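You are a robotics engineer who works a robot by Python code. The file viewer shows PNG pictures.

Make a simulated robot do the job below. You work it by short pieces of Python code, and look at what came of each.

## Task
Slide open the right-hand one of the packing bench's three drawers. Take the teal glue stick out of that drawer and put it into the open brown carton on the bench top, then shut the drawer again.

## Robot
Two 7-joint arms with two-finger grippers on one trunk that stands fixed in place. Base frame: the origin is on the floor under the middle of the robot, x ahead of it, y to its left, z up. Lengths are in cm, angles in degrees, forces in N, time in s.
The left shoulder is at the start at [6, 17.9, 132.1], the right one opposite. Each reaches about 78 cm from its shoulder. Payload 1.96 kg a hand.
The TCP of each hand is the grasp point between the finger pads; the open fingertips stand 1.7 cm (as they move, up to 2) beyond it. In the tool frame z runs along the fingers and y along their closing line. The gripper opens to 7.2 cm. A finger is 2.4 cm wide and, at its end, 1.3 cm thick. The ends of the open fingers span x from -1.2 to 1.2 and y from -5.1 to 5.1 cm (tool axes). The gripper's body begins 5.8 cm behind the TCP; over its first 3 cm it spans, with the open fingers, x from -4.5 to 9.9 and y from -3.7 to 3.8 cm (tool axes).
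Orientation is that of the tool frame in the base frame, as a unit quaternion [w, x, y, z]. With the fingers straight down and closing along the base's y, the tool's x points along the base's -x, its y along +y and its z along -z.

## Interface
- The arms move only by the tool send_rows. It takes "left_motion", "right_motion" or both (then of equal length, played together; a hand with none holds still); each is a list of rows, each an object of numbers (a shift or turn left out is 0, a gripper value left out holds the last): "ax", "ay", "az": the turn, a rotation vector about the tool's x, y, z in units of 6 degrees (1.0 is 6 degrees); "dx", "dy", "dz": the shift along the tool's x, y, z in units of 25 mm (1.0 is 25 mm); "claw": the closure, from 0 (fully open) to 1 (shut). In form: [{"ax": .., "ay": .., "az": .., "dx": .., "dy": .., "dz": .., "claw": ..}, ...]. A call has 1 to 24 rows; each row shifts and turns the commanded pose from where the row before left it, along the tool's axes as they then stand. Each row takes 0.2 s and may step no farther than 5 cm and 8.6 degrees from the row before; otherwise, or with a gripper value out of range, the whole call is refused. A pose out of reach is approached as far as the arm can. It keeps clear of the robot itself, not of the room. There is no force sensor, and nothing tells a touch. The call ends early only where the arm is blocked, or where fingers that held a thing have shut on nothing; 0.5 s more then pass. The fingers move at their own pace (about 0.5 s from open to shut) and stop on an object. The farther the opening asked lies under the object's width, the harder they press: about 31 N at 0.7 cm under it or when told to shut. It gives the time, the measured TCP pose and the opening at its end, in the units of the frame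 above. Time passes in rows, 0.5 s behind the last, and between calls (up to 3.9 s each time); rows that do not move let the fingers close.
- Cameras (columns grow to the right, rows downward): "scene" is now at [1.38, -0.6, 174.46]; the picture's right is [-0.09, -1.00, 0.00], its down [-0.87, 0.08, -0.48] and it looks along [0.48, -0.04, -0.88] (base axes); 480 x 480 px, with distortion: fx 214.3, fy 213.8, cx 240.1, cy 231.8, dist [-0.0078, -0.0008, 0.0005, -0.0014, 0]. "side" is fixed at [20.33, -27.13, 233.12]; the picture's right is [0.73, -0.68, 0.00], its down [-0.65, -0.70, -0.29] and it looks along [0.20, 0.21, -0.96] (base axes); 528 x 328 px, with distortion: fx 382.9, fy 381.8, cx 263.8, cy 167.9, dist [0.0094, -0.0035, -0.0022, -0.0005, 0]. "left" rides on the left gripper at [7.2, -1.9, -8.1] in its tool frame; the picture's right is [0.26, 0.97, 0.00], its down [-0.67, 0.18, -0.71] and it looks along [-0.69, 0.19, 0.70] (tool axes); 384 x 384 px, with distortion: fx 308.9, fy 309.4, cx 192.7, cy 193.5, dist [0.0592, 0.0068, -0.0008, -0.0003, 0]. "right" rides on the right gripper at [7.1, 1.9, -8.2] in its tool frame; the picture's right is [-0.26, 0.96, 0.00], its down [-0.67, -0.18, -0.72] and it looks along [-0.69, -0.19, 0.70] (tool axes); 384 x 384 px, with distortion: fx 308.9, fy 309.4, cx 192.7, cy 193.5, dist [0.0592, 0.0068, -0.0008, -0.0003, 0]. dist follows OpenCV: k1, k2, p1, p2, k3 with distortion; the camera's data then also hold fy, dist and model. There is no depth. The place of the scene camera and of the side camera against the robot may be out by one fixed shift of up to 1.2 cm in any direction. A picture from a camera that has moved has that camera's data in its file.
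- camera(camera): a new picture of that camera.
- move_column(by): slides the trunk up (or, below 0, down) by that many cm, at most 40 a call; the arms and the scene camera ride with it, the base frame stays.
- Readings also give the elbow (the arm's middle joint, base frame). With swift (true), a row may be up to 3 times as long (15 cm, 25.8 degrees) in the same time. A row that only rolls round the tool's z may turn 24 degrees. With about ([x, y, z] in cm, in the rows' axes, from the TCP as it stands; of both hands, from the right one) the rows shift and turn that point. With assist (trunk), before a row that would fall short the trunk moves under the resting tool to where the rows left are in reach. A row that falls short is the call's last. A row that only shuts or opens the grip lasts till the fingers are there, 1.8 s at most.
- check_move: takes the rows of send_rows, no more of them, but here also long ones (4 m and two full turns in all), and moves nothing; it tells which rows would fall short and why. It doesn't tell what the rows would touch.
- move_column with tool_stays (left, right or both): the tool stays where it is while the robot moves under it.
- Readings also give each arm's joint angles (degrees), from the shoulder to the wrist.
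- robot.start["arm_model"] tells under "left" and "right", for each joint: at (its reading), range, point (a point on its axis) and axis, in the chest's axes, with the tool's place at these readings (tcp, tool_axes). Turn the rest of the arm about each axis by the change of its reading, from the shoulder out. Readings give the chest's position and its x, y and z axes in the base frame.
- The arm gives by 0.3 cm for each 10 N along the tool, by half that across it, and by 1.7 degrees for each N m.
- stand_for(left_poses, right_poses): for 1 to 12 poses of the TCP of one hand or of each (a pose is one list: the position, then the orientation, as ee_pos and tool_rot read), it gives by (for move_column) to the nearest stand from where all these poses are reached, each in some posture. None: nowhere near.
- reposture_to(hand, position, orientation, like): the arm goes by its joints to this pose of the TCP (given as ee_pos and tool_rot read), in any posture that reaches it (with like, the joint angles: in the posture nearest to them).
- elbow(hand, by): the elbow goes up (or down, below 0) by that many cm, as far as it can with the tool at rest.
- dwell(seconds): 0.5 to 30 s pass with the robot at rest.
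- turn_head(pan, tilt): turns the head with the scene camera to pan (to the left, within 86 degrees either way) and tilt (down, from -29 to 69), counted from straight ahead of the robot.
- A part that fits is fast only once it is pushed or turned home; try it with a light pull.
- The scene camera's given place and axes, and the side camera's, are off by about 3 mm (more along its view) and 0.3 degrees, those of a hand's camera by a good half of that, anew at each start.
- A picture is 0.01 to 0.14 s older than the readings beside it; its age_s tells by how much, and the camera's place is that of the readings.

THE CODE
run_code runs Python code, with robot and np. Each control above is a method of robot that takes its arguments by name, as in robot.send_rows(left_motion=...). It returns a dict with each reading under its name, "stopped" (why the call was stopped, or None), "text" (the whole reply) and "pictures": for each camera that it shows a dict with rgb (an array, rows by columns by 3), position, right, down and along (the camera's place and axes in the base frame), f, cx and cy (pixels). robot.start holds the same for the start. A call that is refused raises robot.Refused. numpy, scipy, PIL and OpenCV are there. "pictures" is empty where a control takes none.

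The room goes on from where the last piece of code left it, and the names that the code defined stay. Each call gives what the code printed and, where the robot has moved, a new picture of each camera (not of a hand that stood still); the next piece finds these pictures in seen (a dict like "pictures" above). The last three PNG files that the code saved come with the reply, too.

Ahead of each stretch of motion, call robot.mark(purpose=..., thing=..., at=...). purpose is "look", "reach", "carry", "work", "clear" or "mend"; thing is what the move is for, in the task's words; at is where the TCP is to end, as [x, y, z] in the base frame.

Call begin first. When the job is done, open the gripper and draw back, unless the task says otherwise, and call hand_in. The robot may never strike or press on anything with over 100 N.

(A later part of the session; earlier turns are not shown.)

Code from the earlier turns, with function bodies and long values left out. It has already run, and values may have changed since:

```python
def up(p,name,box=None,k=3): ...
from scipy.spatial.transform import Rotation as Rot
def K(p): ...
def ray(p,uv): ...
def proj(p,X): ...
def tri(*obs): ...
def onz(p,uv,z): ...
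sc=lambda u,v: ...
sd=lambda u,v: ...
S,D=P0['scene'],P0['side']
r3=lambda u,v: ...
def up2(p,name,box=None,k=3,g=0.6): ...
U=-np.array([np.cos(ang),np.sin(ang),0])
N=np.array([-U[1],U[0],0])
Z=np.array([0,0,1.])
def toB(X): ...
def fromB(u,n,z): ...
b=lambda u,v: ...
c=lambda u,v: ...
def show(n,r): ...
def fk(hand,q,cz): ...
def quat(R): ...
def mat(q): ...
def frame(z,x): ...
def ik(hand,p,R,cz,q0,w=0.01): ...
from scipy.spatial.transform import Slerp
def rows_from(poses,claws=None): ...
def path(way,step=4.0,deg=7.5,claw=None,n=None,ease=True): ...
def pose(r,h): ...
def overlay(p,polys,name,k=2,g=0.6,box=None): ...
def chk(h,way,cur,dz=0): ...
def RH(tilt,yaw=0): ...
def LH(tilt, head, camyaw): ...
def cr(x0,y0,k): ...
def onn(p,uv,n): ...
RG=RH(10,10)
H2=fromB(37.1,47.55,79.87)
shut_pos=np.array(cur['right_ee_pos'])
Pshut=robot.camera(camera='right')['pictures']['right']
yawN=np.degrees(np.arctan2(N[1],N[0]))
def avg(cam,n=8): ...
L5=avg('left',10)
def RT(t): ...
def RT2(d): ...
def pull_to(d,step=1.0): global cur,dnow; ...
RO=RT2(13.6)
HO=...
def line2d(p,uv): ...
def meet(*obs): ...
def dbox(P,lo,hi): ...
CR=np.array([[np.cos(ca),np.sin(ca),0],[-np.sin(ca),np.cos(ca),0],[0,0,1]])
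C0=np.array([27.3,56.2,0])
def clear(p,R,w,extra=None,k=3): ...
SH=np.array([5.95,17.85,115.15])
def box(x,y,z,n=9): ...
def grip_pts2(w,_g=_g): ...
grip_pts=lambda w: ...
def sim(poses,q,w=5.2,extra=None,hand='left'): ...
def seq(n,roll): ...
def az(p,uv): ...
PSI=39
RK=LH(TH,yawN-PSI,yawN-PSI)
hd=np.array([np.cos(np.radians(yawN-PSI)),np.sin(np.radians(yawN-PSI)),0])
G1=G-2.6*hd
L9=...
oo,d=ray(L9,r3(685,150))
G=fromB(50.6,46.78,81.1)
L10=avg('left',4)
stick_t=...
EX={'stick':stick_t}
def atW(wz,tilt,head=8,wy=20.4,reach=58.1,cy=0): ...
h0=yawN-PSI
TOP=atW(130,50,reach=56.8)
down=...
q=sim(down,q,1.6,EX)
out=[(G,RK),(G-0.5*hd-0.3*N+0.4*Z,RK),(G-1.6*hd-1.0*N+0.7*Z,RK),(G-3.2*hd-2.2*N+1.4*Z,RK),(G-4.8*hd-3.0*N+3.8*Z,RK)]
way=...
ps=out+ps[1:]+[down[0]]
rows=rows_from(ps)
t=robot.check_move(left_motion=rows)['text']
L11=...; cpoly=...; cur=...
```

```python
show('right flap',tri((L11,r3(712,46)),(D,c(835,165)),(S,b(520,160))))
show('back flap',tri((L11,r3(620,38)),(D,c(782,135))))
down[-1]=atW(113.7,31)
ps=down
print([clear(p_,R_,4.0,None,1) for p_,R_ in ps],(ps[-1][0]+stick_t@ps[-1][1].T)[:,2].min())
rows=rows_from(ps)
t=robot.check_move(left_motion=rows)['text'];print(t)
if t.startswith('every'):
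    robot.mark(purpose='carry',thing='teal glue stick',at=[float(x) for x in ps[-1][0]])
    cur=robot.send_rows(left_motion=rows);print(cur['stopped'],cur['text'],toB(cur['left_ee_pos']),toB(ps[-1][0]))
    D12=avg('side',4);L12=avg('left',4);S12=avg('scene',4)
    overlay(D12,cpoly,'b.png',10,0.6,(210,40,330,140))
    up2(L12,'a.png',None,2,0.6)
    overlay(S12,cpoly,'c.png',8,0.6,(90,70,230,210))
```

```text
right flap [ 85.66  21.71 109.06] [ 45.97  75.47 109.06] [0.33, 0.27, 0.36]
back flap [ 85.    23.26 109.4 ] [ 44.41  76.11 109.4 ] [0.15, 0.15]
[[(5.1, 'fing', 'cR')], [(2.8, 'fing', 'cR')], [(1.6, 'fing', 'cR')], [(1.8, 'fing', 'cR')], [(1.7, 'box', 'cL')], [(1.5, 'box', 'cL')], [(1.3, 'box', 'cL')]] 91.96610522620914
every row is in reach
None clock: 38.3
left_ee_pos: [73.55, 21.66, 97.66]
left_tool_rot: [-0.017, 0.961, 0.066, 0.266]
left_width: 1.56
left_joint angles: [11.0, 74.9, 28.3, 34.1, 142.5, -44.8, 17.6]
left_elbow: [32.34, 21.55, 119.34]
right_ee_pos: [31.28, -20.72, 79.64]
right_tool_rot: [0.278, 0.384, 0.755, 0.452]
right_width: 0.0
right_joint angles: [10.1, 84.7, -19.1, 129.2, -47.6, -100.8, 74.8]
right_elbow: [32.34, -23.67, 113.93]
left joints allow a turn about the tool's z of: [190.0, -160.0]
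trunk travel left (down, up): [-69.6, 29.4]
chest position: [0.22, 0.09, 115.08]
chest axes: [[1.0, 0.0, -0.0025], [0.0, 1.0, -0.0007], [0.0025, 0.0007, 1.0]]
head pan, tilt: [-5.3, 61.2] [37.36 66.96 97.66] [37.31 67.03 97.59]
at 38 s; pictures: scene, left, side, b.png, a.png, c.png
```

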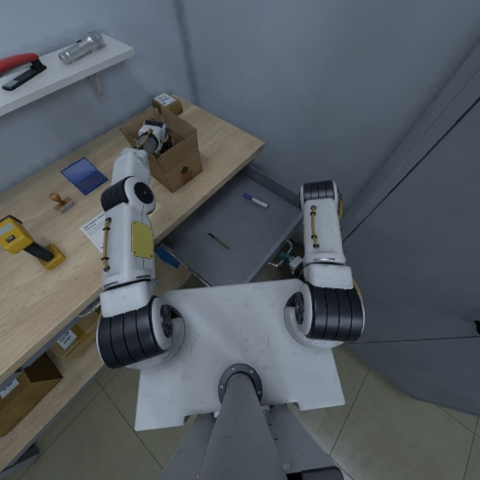

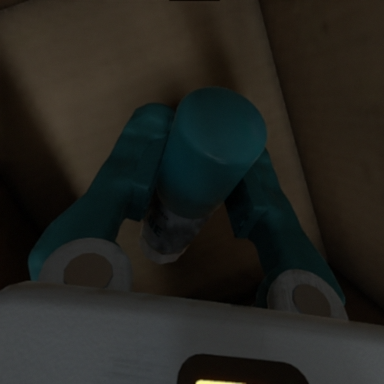

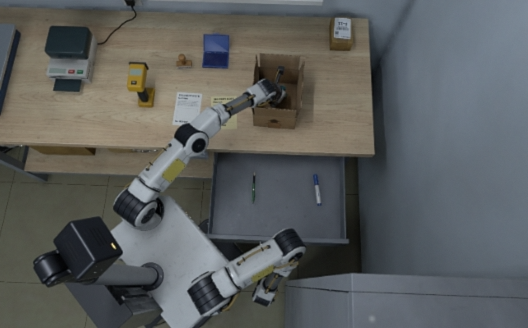

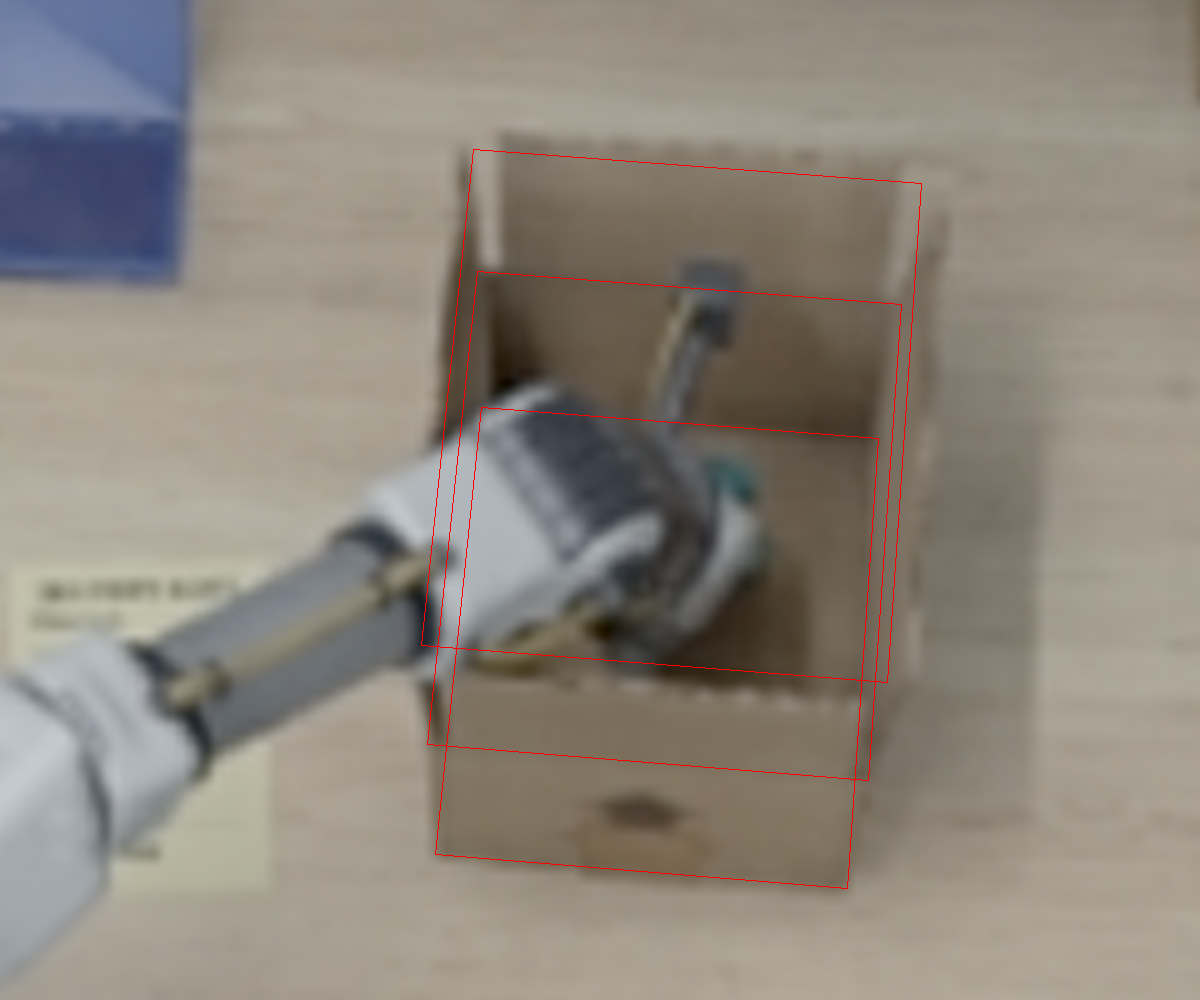

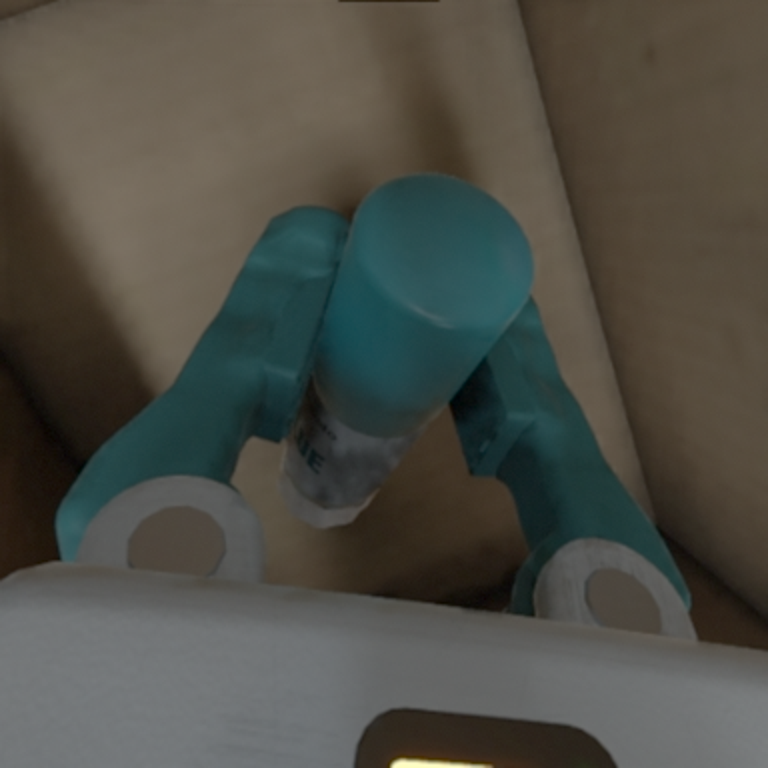

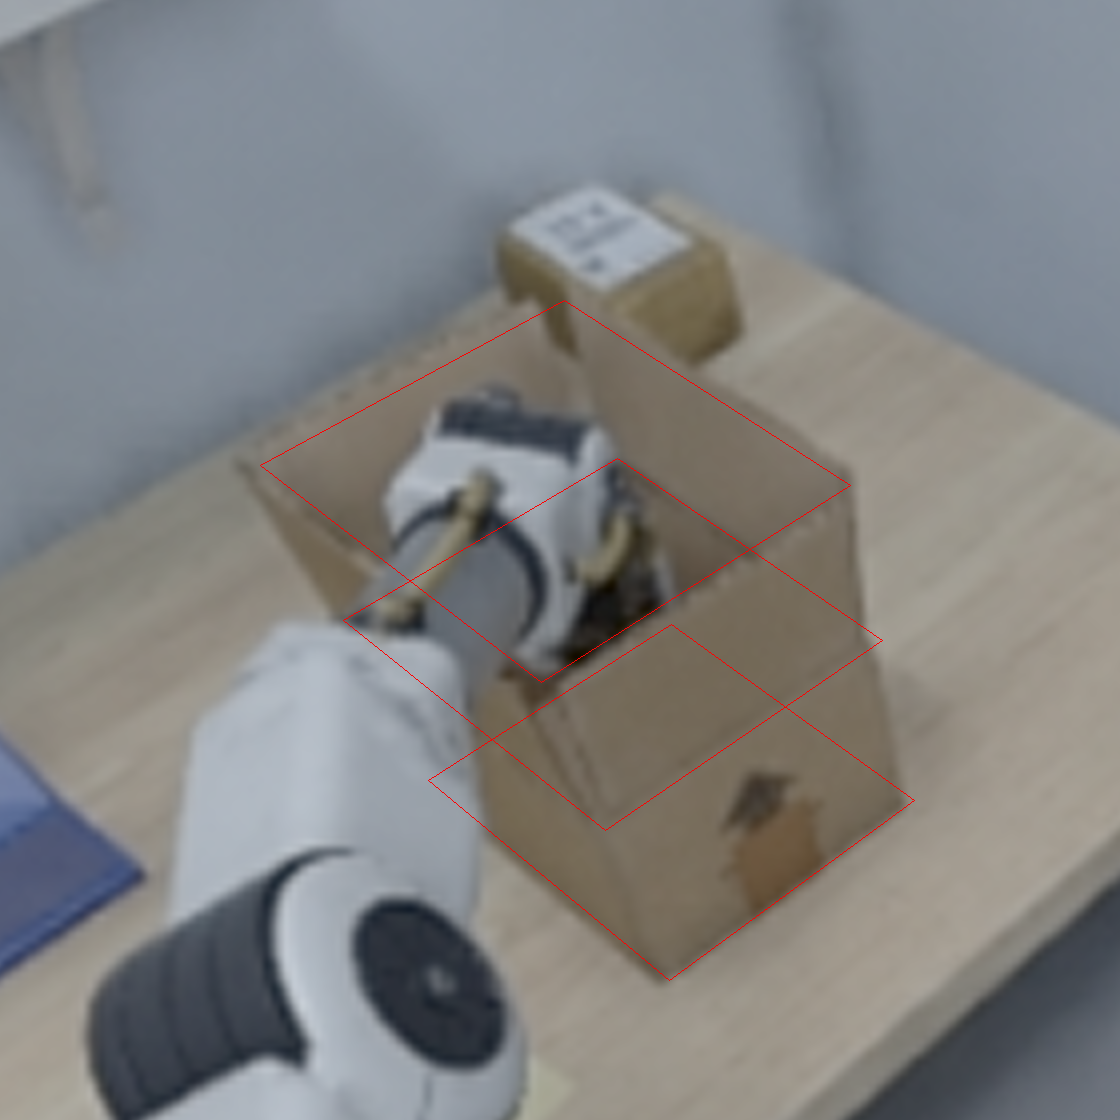

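```python
REST=(fromB(25,53,120),LH(52,8,8))
_,p2=path([down[0],(fromB(35,65,119),LH(50,8,8)),REST],step=4.2,ease=False)
ps=down[::-1]+p2[1:]
cl=[0.5]*len(down)+[0.25]+[0.0]*(len(p2)-2)
print([clear(p_,R_,7.2*(1-c_),None,1) for (p_,R_),c_ in zip(ps,cl)])
rows=[{'claw':0.5},{'claw':0.5}]+rows_from(ps,cl)
t=robot.check_move(left_motion=rows)['text'];print(t)
if t.startswith('every'):
    robot.mark(purpose='clear',thing='teal glue stick',at=[float(x) for x in REST[0]])
    cur=robot.send_rows(left_motion=rows);print(cur['stopped'],cur['text'],toB(cur['left_ee_pos']))
    D13=avg('side',4)
    overlay(D13,cpoly,'b.png',10,0.6,(210,40,330,140))
```

```text
[[(1.3, 'box', 'cL')], [(1.5, 'box', 'cL')], [(1.7, 'box', 'cL')], [(1.9, 'fing', 'cR')], [(1.8, 'fing', 'cR')], [(3.0, 'fing', 'cR')], [(5.1, 'fing', 'cR')], [(7.9, 'fing', 'cR')], [(8.3, 'fing', 'cL')], [(8.3, 'fing', 'cL')], [(8.6, 'fing', 'cL')], [(9.2, 'fing', 'cL')], [(10.3, 'fing', 'cL')]]
every row is in reach
None clock: 42.5
left_ee_pos: [54.87, 20.25, 120.07]
left_tool_rot: [-0.03, 0.897, 0.063, 0.436]
left_width: 7.18
left_joint angles: [35.2, 1.9, 35.4, 113.8, 150.7, -14.6, 32.7]
left_elbow: [10.24, 18.74, 142.1]
right_ee_pos: [31.28, -20.72, 79.64]
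right_tool_rot: [0.277, 0.385, 0.755, 0.453]
right_width: 0.0
right_joint angles: [10.0, 84.6, -19.0, 129.2, -47.5, -100.6, 74.9]
right_elbow: [32.77, -23.5, 114.29]
left joints allow a turn about the tool's z of: [210.0, -140.0]
trunk travel left (down, up): [-69.6, 29.4]
chest position: [0.14, 0.14, 115.03]
chest axes: [[1.0, 0.0, -0.0016], [0.0, 1.0, -0.0007], [0.0016, 0.0007, 1.0]]
head pan, tilt: [-5.3, 61.2] [ 25.01  52.87 120.07]
at 42 s; pictures: scene, left, side, b.png
```

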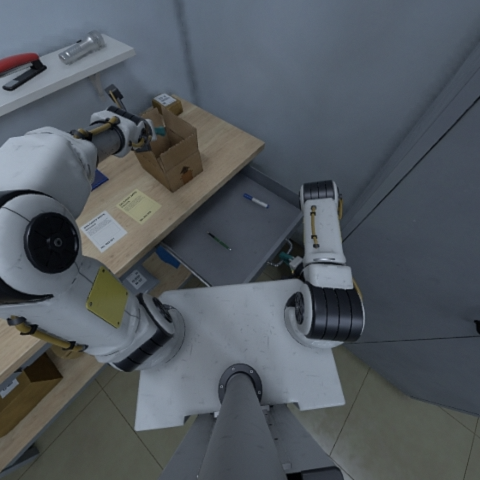

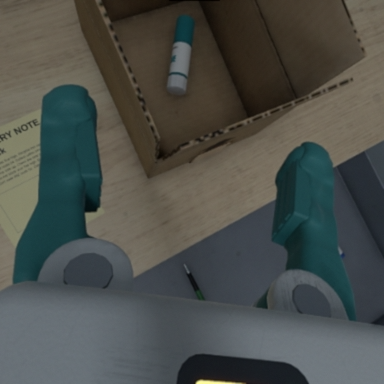

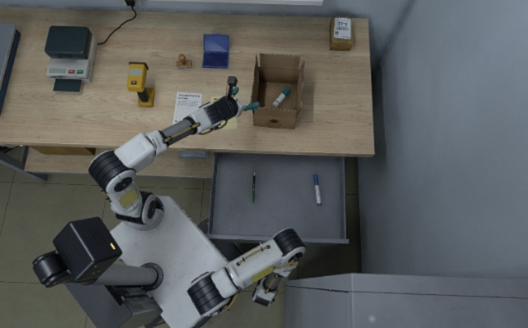

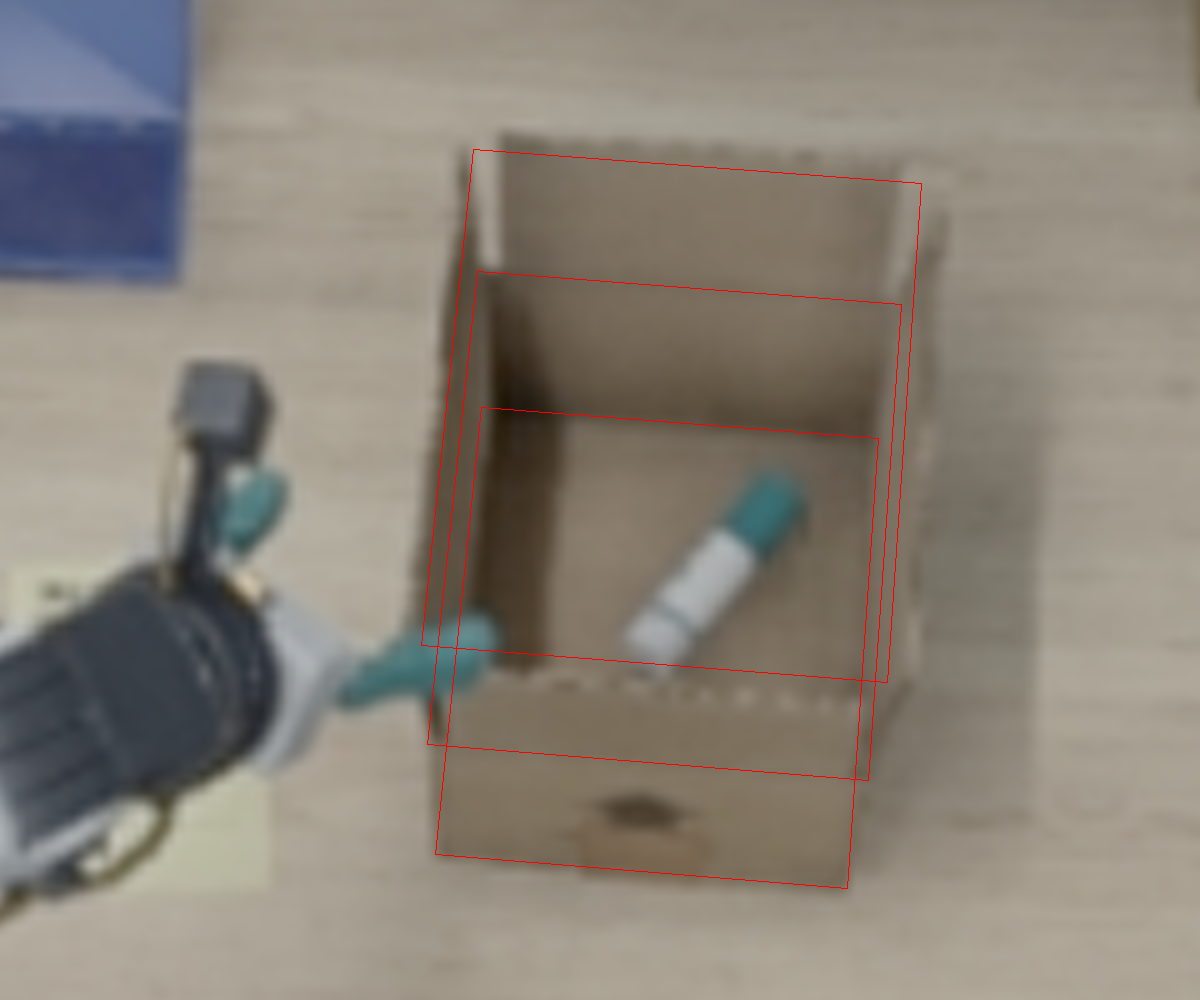

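```python
HC=H2+0.25*N+0.03*U
Hm=HO+8*N
robot.mark(purpose='work',thing='right-hand drawer',at=[float(x) for x in HC])
rows,_=path([(HO,RO),(Hm,RO)],step=2.0)
cur=robot.send_rows(right_motion=rows);print(cur['stopped'],toB(cur['right_ee_pos']),toB(Hm),cur['right_elbow'],cur['right_joint angles'])
if cur['stopped'] is None and cur['right_elbow'][1]>-23.6:
    w=np.array([1.2]+[2.4]*11+[2.0,1.5,0.9,0.6]);ts=np.clip(np.r_[0,np.cumsum(w)]/w.sum(),0,1)
    sl=Slerp([0,1],Rot.from_matrix([RO,RG]))
    ps=[(Hm+(HC-Hm)*t,sl(min(1,t/0.9)).as_matrix()) for t in ts]
    rows=rows_from(ps);t=robot.check_move(right_motion=rows)['text'];print(t)
    if t.startswith('every'):
        cur=robot.send_rows(right_motion=rows);print(cur['stopped'],cur['text'],toB(cur['right_ee_pos']),toB(HC),toB(shut_pos))
        R14=avg('right',4)
        a=np.concatenate([Pshut['rgb'],R14['rgb']],1);up2({'rgb':a},'a.png',None,2,0.45)
```

```text
None [36.94 14.73 79.57] [36.98 15.   79.87] [32.85, -20.96, 117.46] [5.1, 78.0, -8.9, 127.6, -38.0, -89.5, 76.4]
every row is in reach
stopped in row 4 (right hand): the held thing left the tool; the commanded pose is now the measured one clock: 45.4
left_ee_pos: [54.73, 20.17, 120.0]
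left_tool_rot: [-0.03, 0.897, 0.062, 0.436]
left_width: 7.18
left_joint angles: [34.8, 2.2, 35.1, 114.2, 148.9, -14.1, 34.5]
left_elbow: [10.4, 18.42, 142.08]
right_ee_pos: [42.57, -9.81, 79.67]
right_tool_rot: [0.282, 0.378, 0.735, 0.487]
right_width: 0.0
right_joint angles: [1.2, 78.1, -1.4, 118.1, -32.4, -82.9, 79.2]
right_elbow: [33.37, -18.34, 117.5]
right joints allow a turn about the tool's z of: [260.0, -190.0]
trunk travel left (down, up): [-69.9, 29.1]
chest position: [0.24, -0.01, 115.44]
chest axes: [[1.0, 0.0, -0.0018], [0.0, 1.0, 0.0002], [0.0018, -0.0002, 1.0]]
head pan, tilt: [-5.3, 61.2]
stopped in row 4 (right hand): the held thing left the tool; the commanded pose is now the measured one [37.27 22.8  79.67] [37.13 47.8  79.87] [37.08 47.41 79.74]
at 45 s; pictures: scene, right, side, a.png
```

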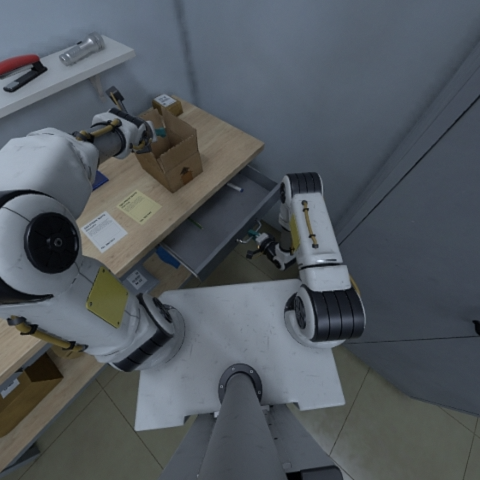

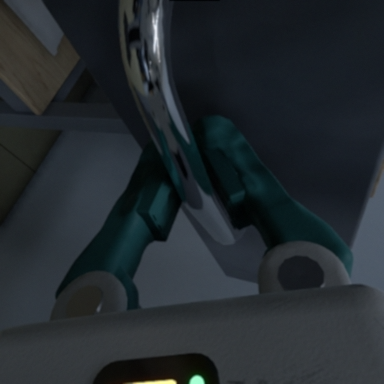

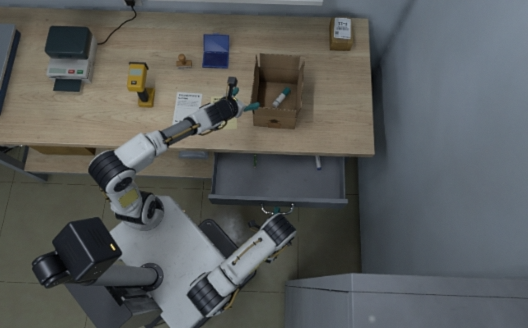

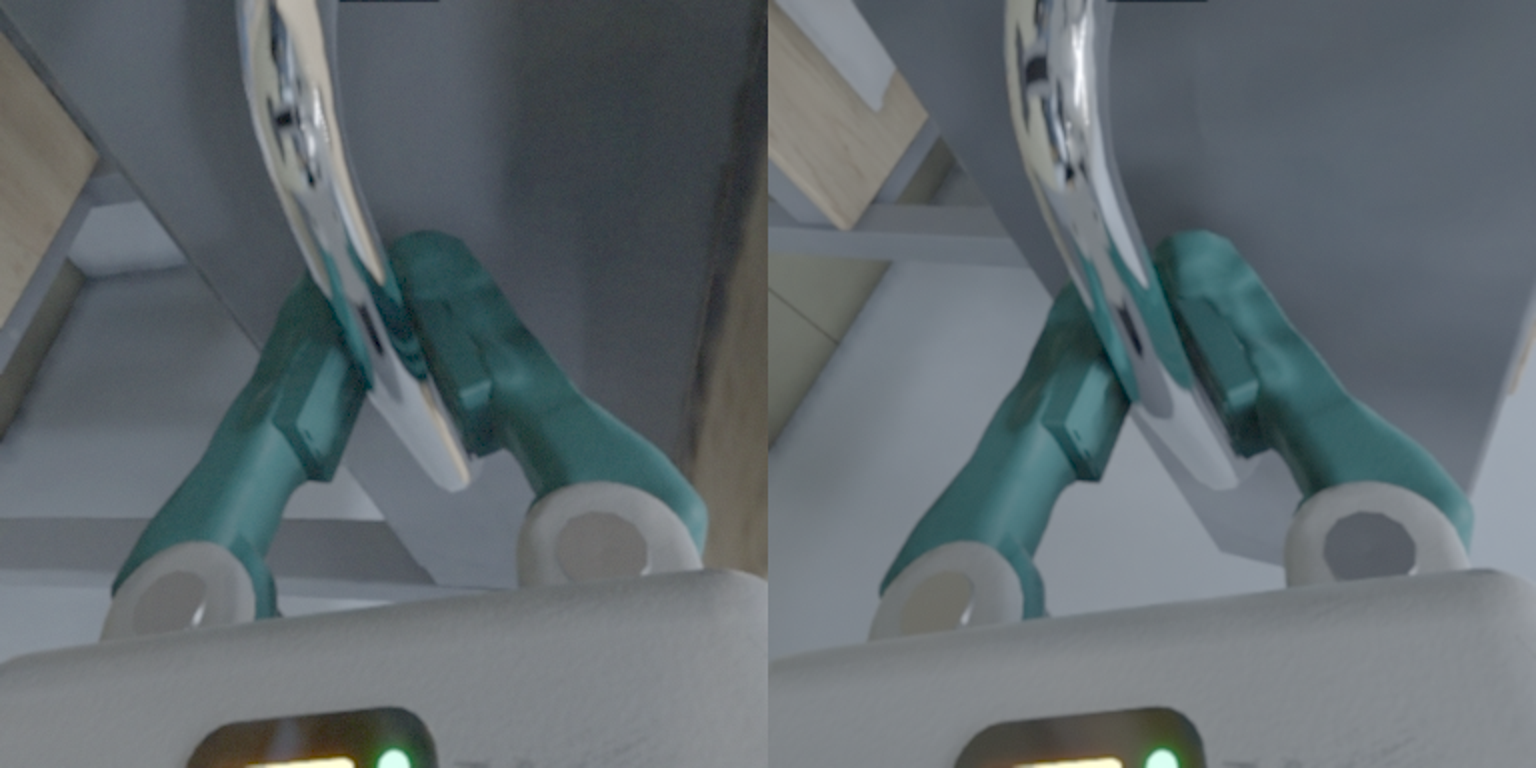

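```python
p,R=pose(cur,'right')
w=np.array([0.6,1.2]+[2.3]*8+[2.0,1.5,0.9,0.6]);ts=np.clip(np.r_[0,np.cumsum(w)]/w.sum(),0,1)
sl=Slerp([0,1],Rot.from_matrix([R,RG]))
HC=fromB(37.2,47.75,79.82)
ps=[(p+(HC-p)*t,sl(min(1,t/0.9)).as_matrix()) for t in ts]
robot.mark(purpose='work',thing='right-hand drawer',at=[float(x) for x in HC])
cur=robot.send_rows(right_motion=rows_from(ps));print(cur['stopped'],cur['text'],toB(cur['right_ee_pos']),toB(HC),toB(shut_pos))
R15=avg('right',4)
a=np.concatenate([Pshut['rgb'],R15['rgb']],1);up2({'rgb':a},'a.png',None,2,0.45)
```

```text
None clock: 48.8
left_ee_pos: [54.9, 20.23, 119.93]
left_tool_rot: [-0.03, 0.897, 0.063, 0.436]
left_width: 7.18
left_joint angles: [34.9, 2.2, 35.1, 114.2, 149.0, -14.1, 34.3]
left_elbow: [10.4, 18.42, 142.08]
right_ee_pos: [59.84, 8.33, 79.68]
right_tool_rot: [0.294, 0.35, 0.683, 0.57]
right_width: 0.0
right_joint angles: [-11.5, 93.0, 13.6, 66.8, -25.8, -56.0, 86.0]
right_elbow: [32.21, -11.95, 110.4]
right joints allow a turn about the tool's z of: [110.0, -200.0]
trunk travel left (down, up): [-69.9, 29.1]
chest position: [0.34, 0.1, 115.3]
chest axes: [[1.0, 0.0002, -0.002], [-0.0002, 1.0, -0.0005], [0.002, 0.0005, 1.0]]
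head pan, tilt: [-5.3, 61.2] [36.9  47.84 79.68] [37.2  47.75 79.82] [37.08 47.41 79.74]
at 49 s; pictures: scene, right, side, a.png
```

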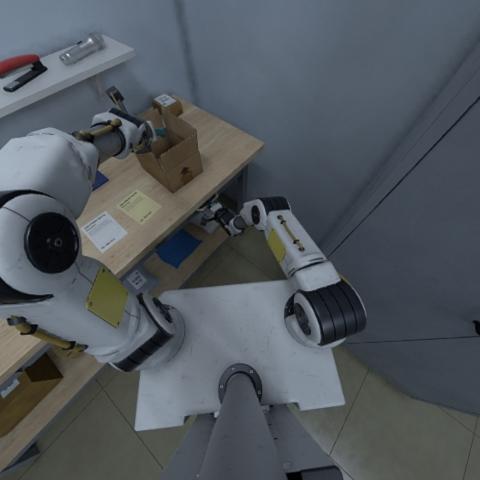

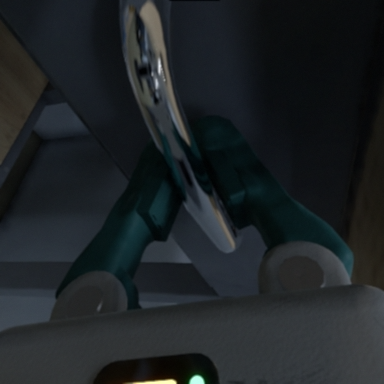

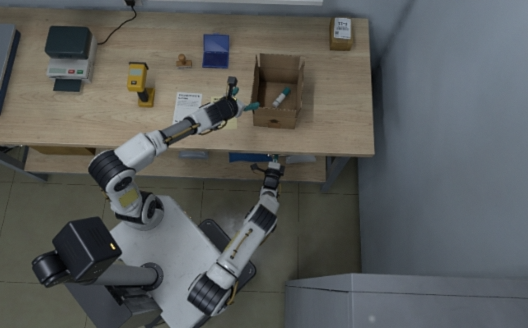

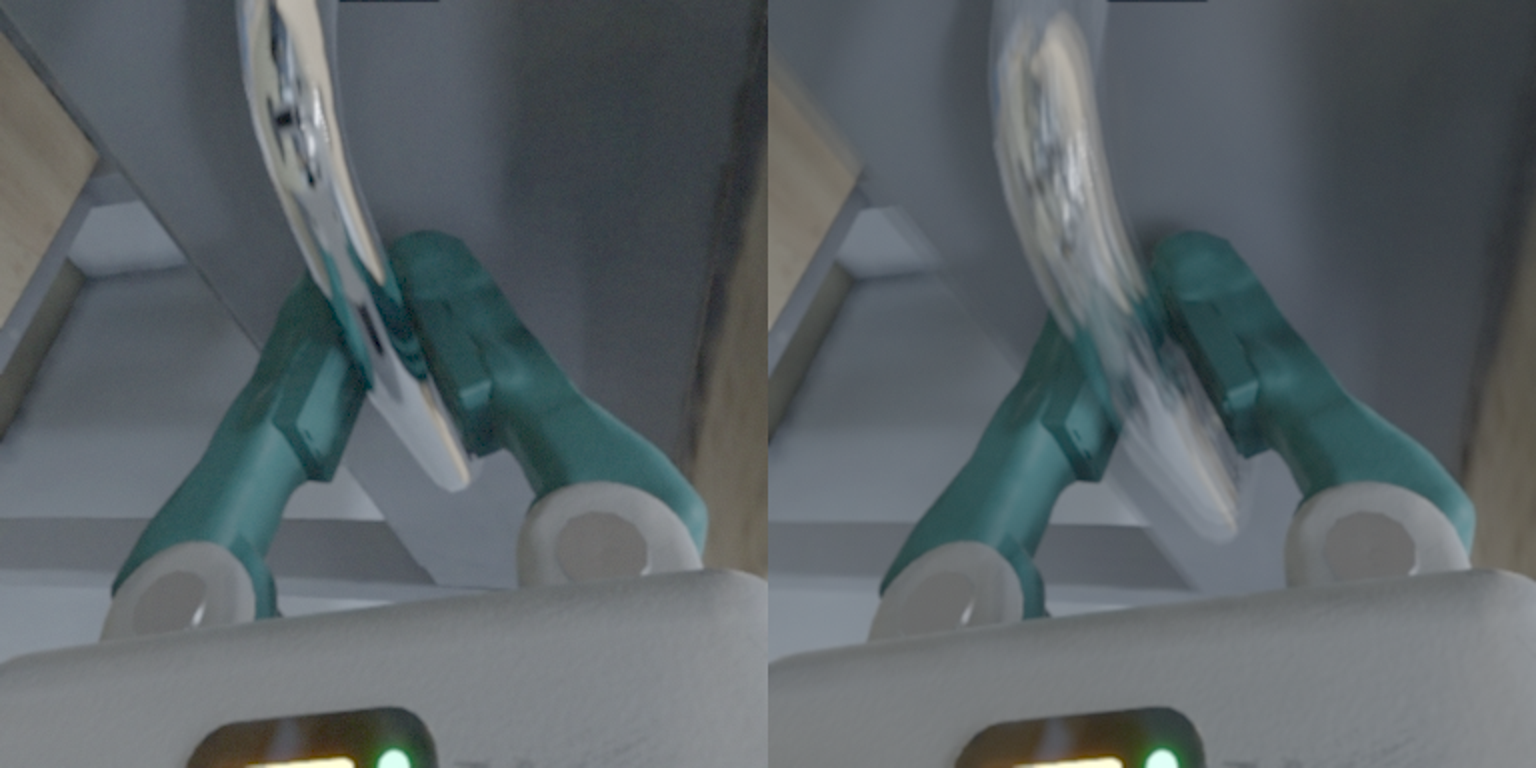

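```python
A=robot.camera(camera='right')['pictures']['right']
R16=avg('right',4)
a=np.concatenate([Pshut['rgb'][130:320,130:320],seen['right']['rgb'][130:320,130:320],R16['rgb'][130:320,130:320]],1);up2({'rgb':a},'a.png',None,3,0.45)
a=np.concatenate([Pshut['rgb'],R16['rgb']],1);up2({'rgb':a},'b.png',None,2,0.45)
for p_ in (Pshut,R16): print(toB(p_['position']),proj(p_,[fromB(43.39,48.14,79.77),fromB(43.39,47.64,79.77),fromB(66.05,51.44,73.92)]).round(1).tolist())
```

```text
[28.71 41.01 83.11] [[228.9, 232.2], [228.3, 241.0], [219.5, 289.8]]
[28.65 41.35 83.13] [[228.6, 239.3], [228.0, 248.3], [219.5, 293.6]]
at 49 s; pictures: a.png, b.png
```

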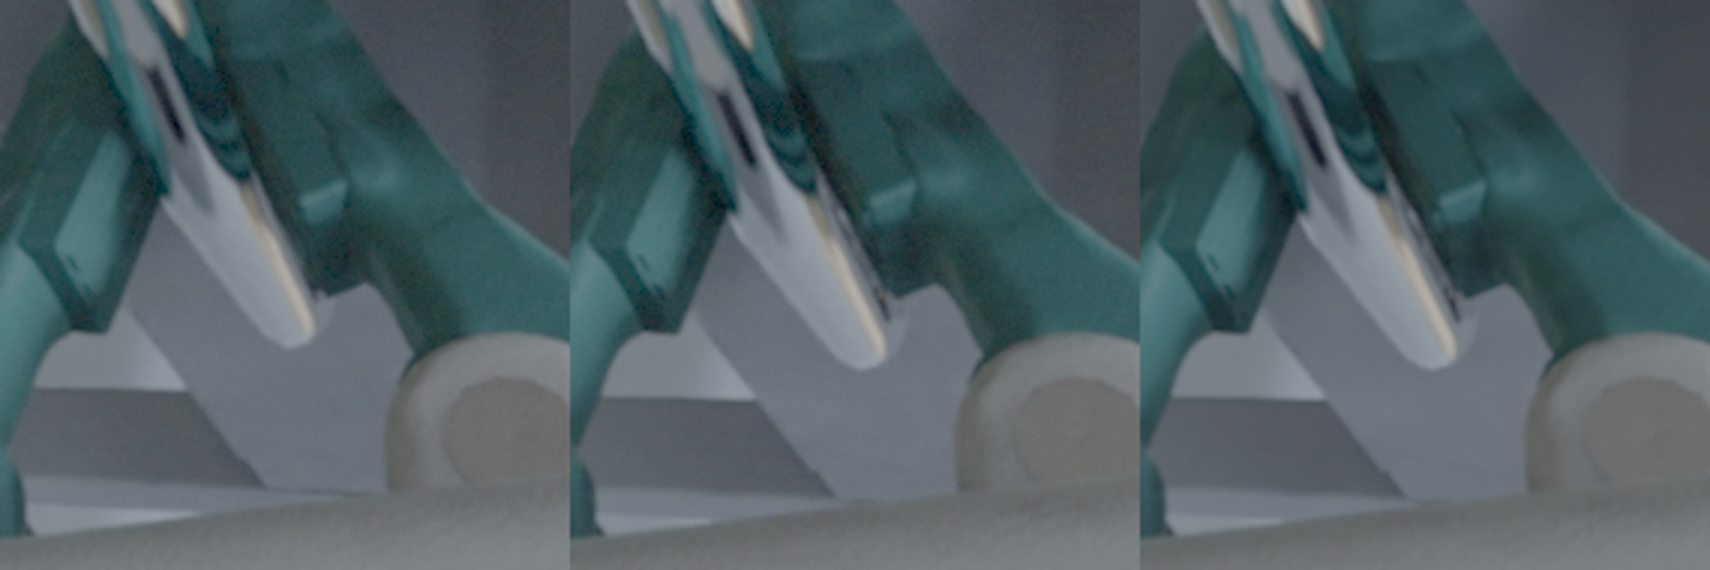

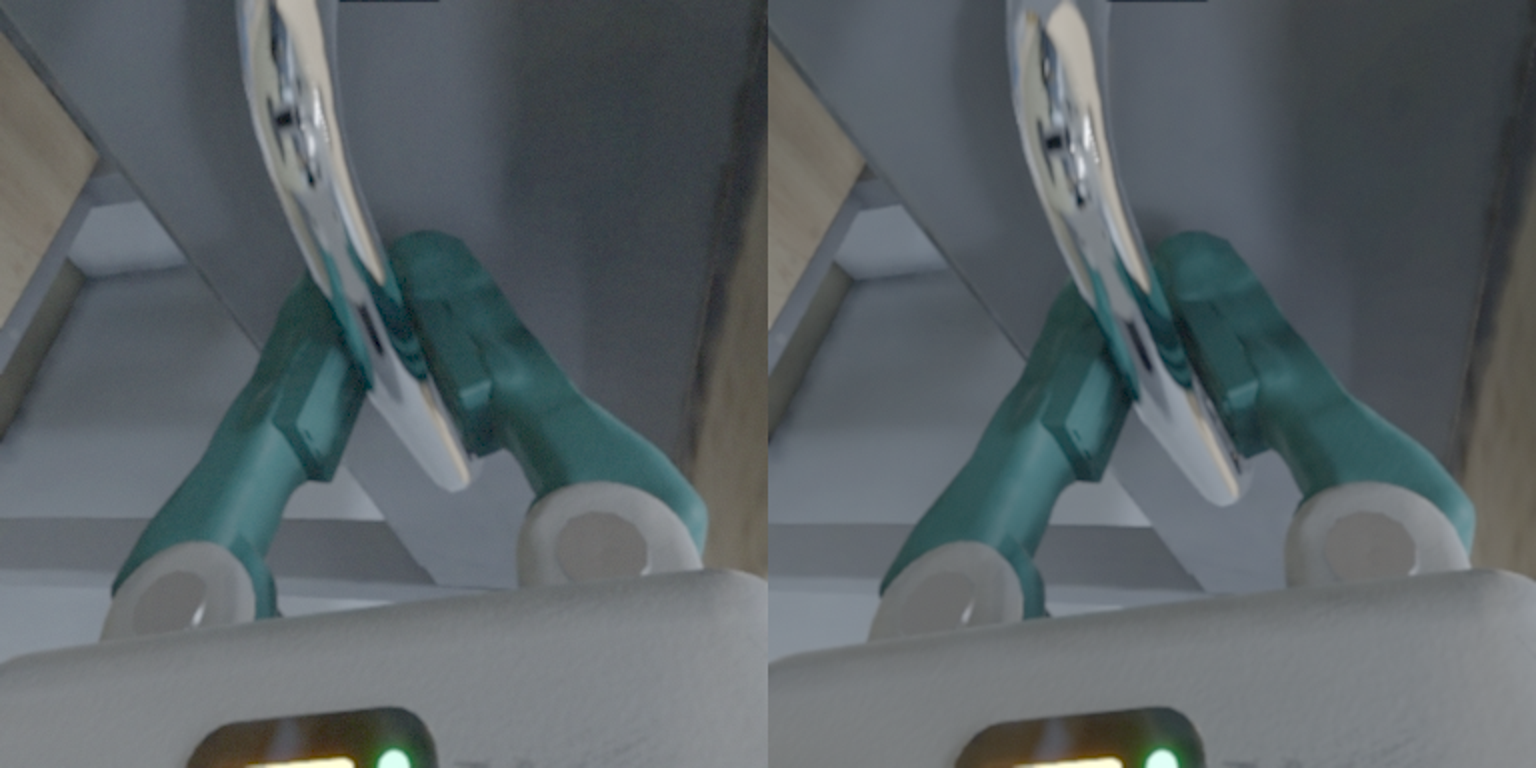

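```python
HB=HC-13*RG[:,2]
rows,ps=path([(HC,RG),(HB,RG)],step=2.6)
for i,x in enumerate(rows): x['claw']=0.45 if i<2 else 0.0
robot.mark(purpose='clear',thing='handle of the right-hand drawer',at=[float(x) for x in HB])
cur=robot.send_rows(right_motion=[{'claw':0.45}]+rows);print(cur['stopped'],cur['text'],toB(cur['right_ee_pos']))
R17=avg('right',4);D17=avg('side',4)
overlay(R17,[[fromB(43.39,48.14,79.77)],[fromB(43.55,50.8,80.26)],[fromB(66.05,51.44,73.92)]],'a.png',3,0.5)
a=np.concatenate([D['rgb'][:200,:400],D17['rgb'][:200,:400]],0);up2({'rgb':a},'b.png',None,3,0.7)
```

```text
None clock: 51.8
left_ee_pos: [54.91, 20.2, 119.94]
left_tool_rot: [-0.029, 0.897, 0.062, 0.436]
left_width: 7.18
left_joint angles: [34.9, 2.2, 35.1, 114.1, 149.3, -14.2, 34.1]
left_elbow: [10.12, 18.59, 142.16]
right_ee_pos: [49.36, 0.71, 82.1]
right_tool_rot: [0.292, 0.351, 0.684, 0.569]
right_width: 7.17
right_joint angles: [-4.3, 80.2, 9.4, 103.1, -27.6, -78.0, 80.1]
right_elbow: [33.18, -15.16, 116.69]
right joints allow a turn about the tool's z of: [160.0, -210.0]
trunk travel left (down, up): [-69.9, 29.1]
chest position: [0.22, 0.13, 115.31]
chest axes: [[1.0, 0.0, -0.0019], [0.0, 1.0, -0.0003], [0.0019, 0.0003, 1.0]]
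head pan, tilt: [-5.3, 61.2] [34.75 35.06 82.1 ]
at 52 s; pictures: scene, right, side, a.png, b.png
```

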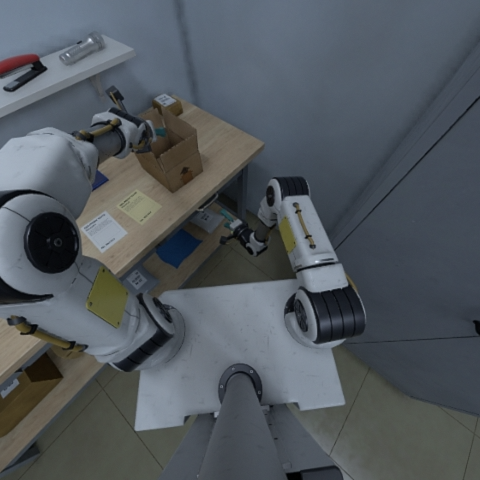

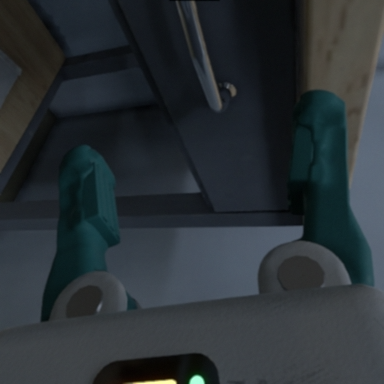

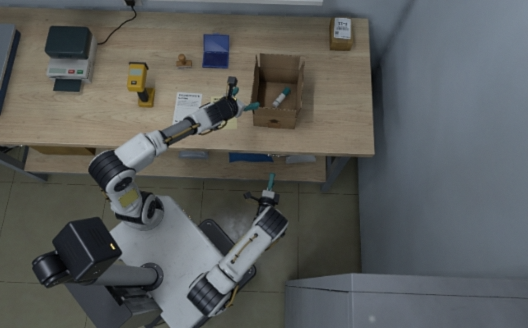

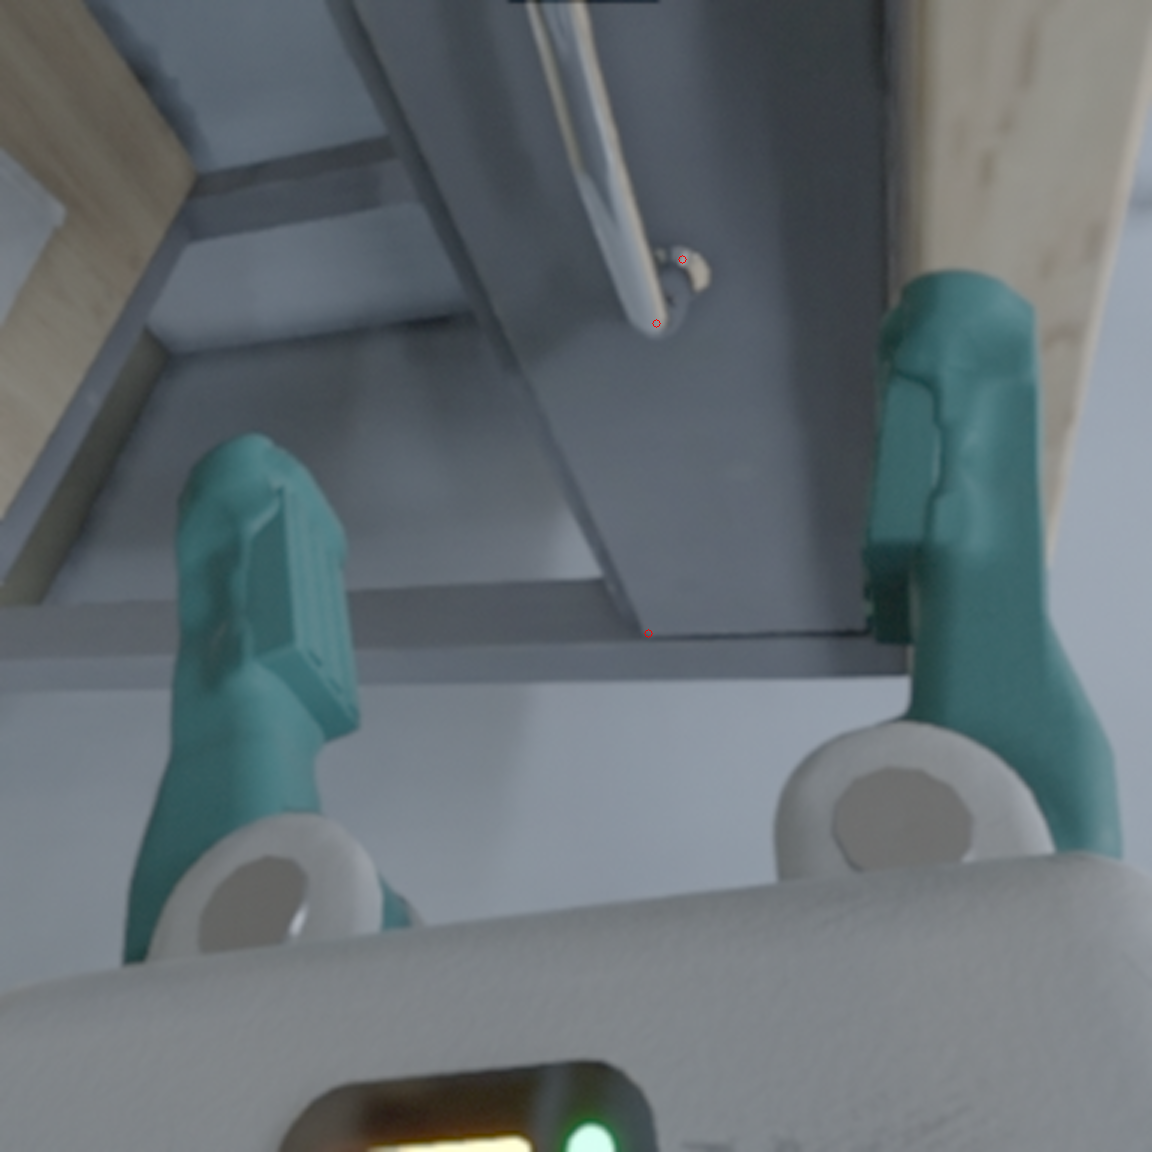

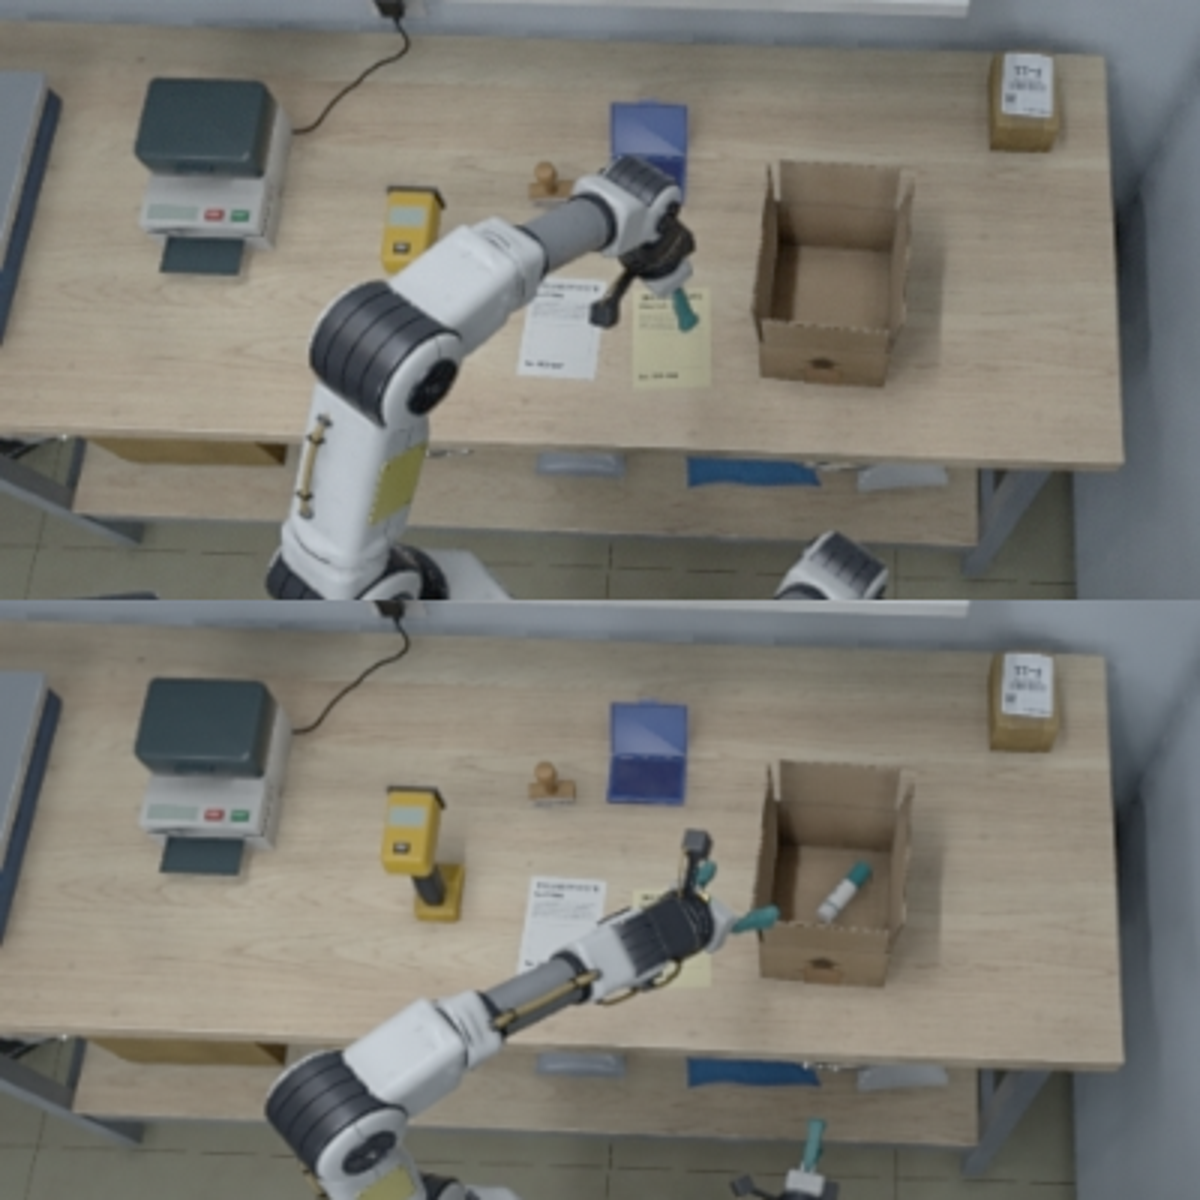

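Request:
hand_in()

```text
Handed in.
```

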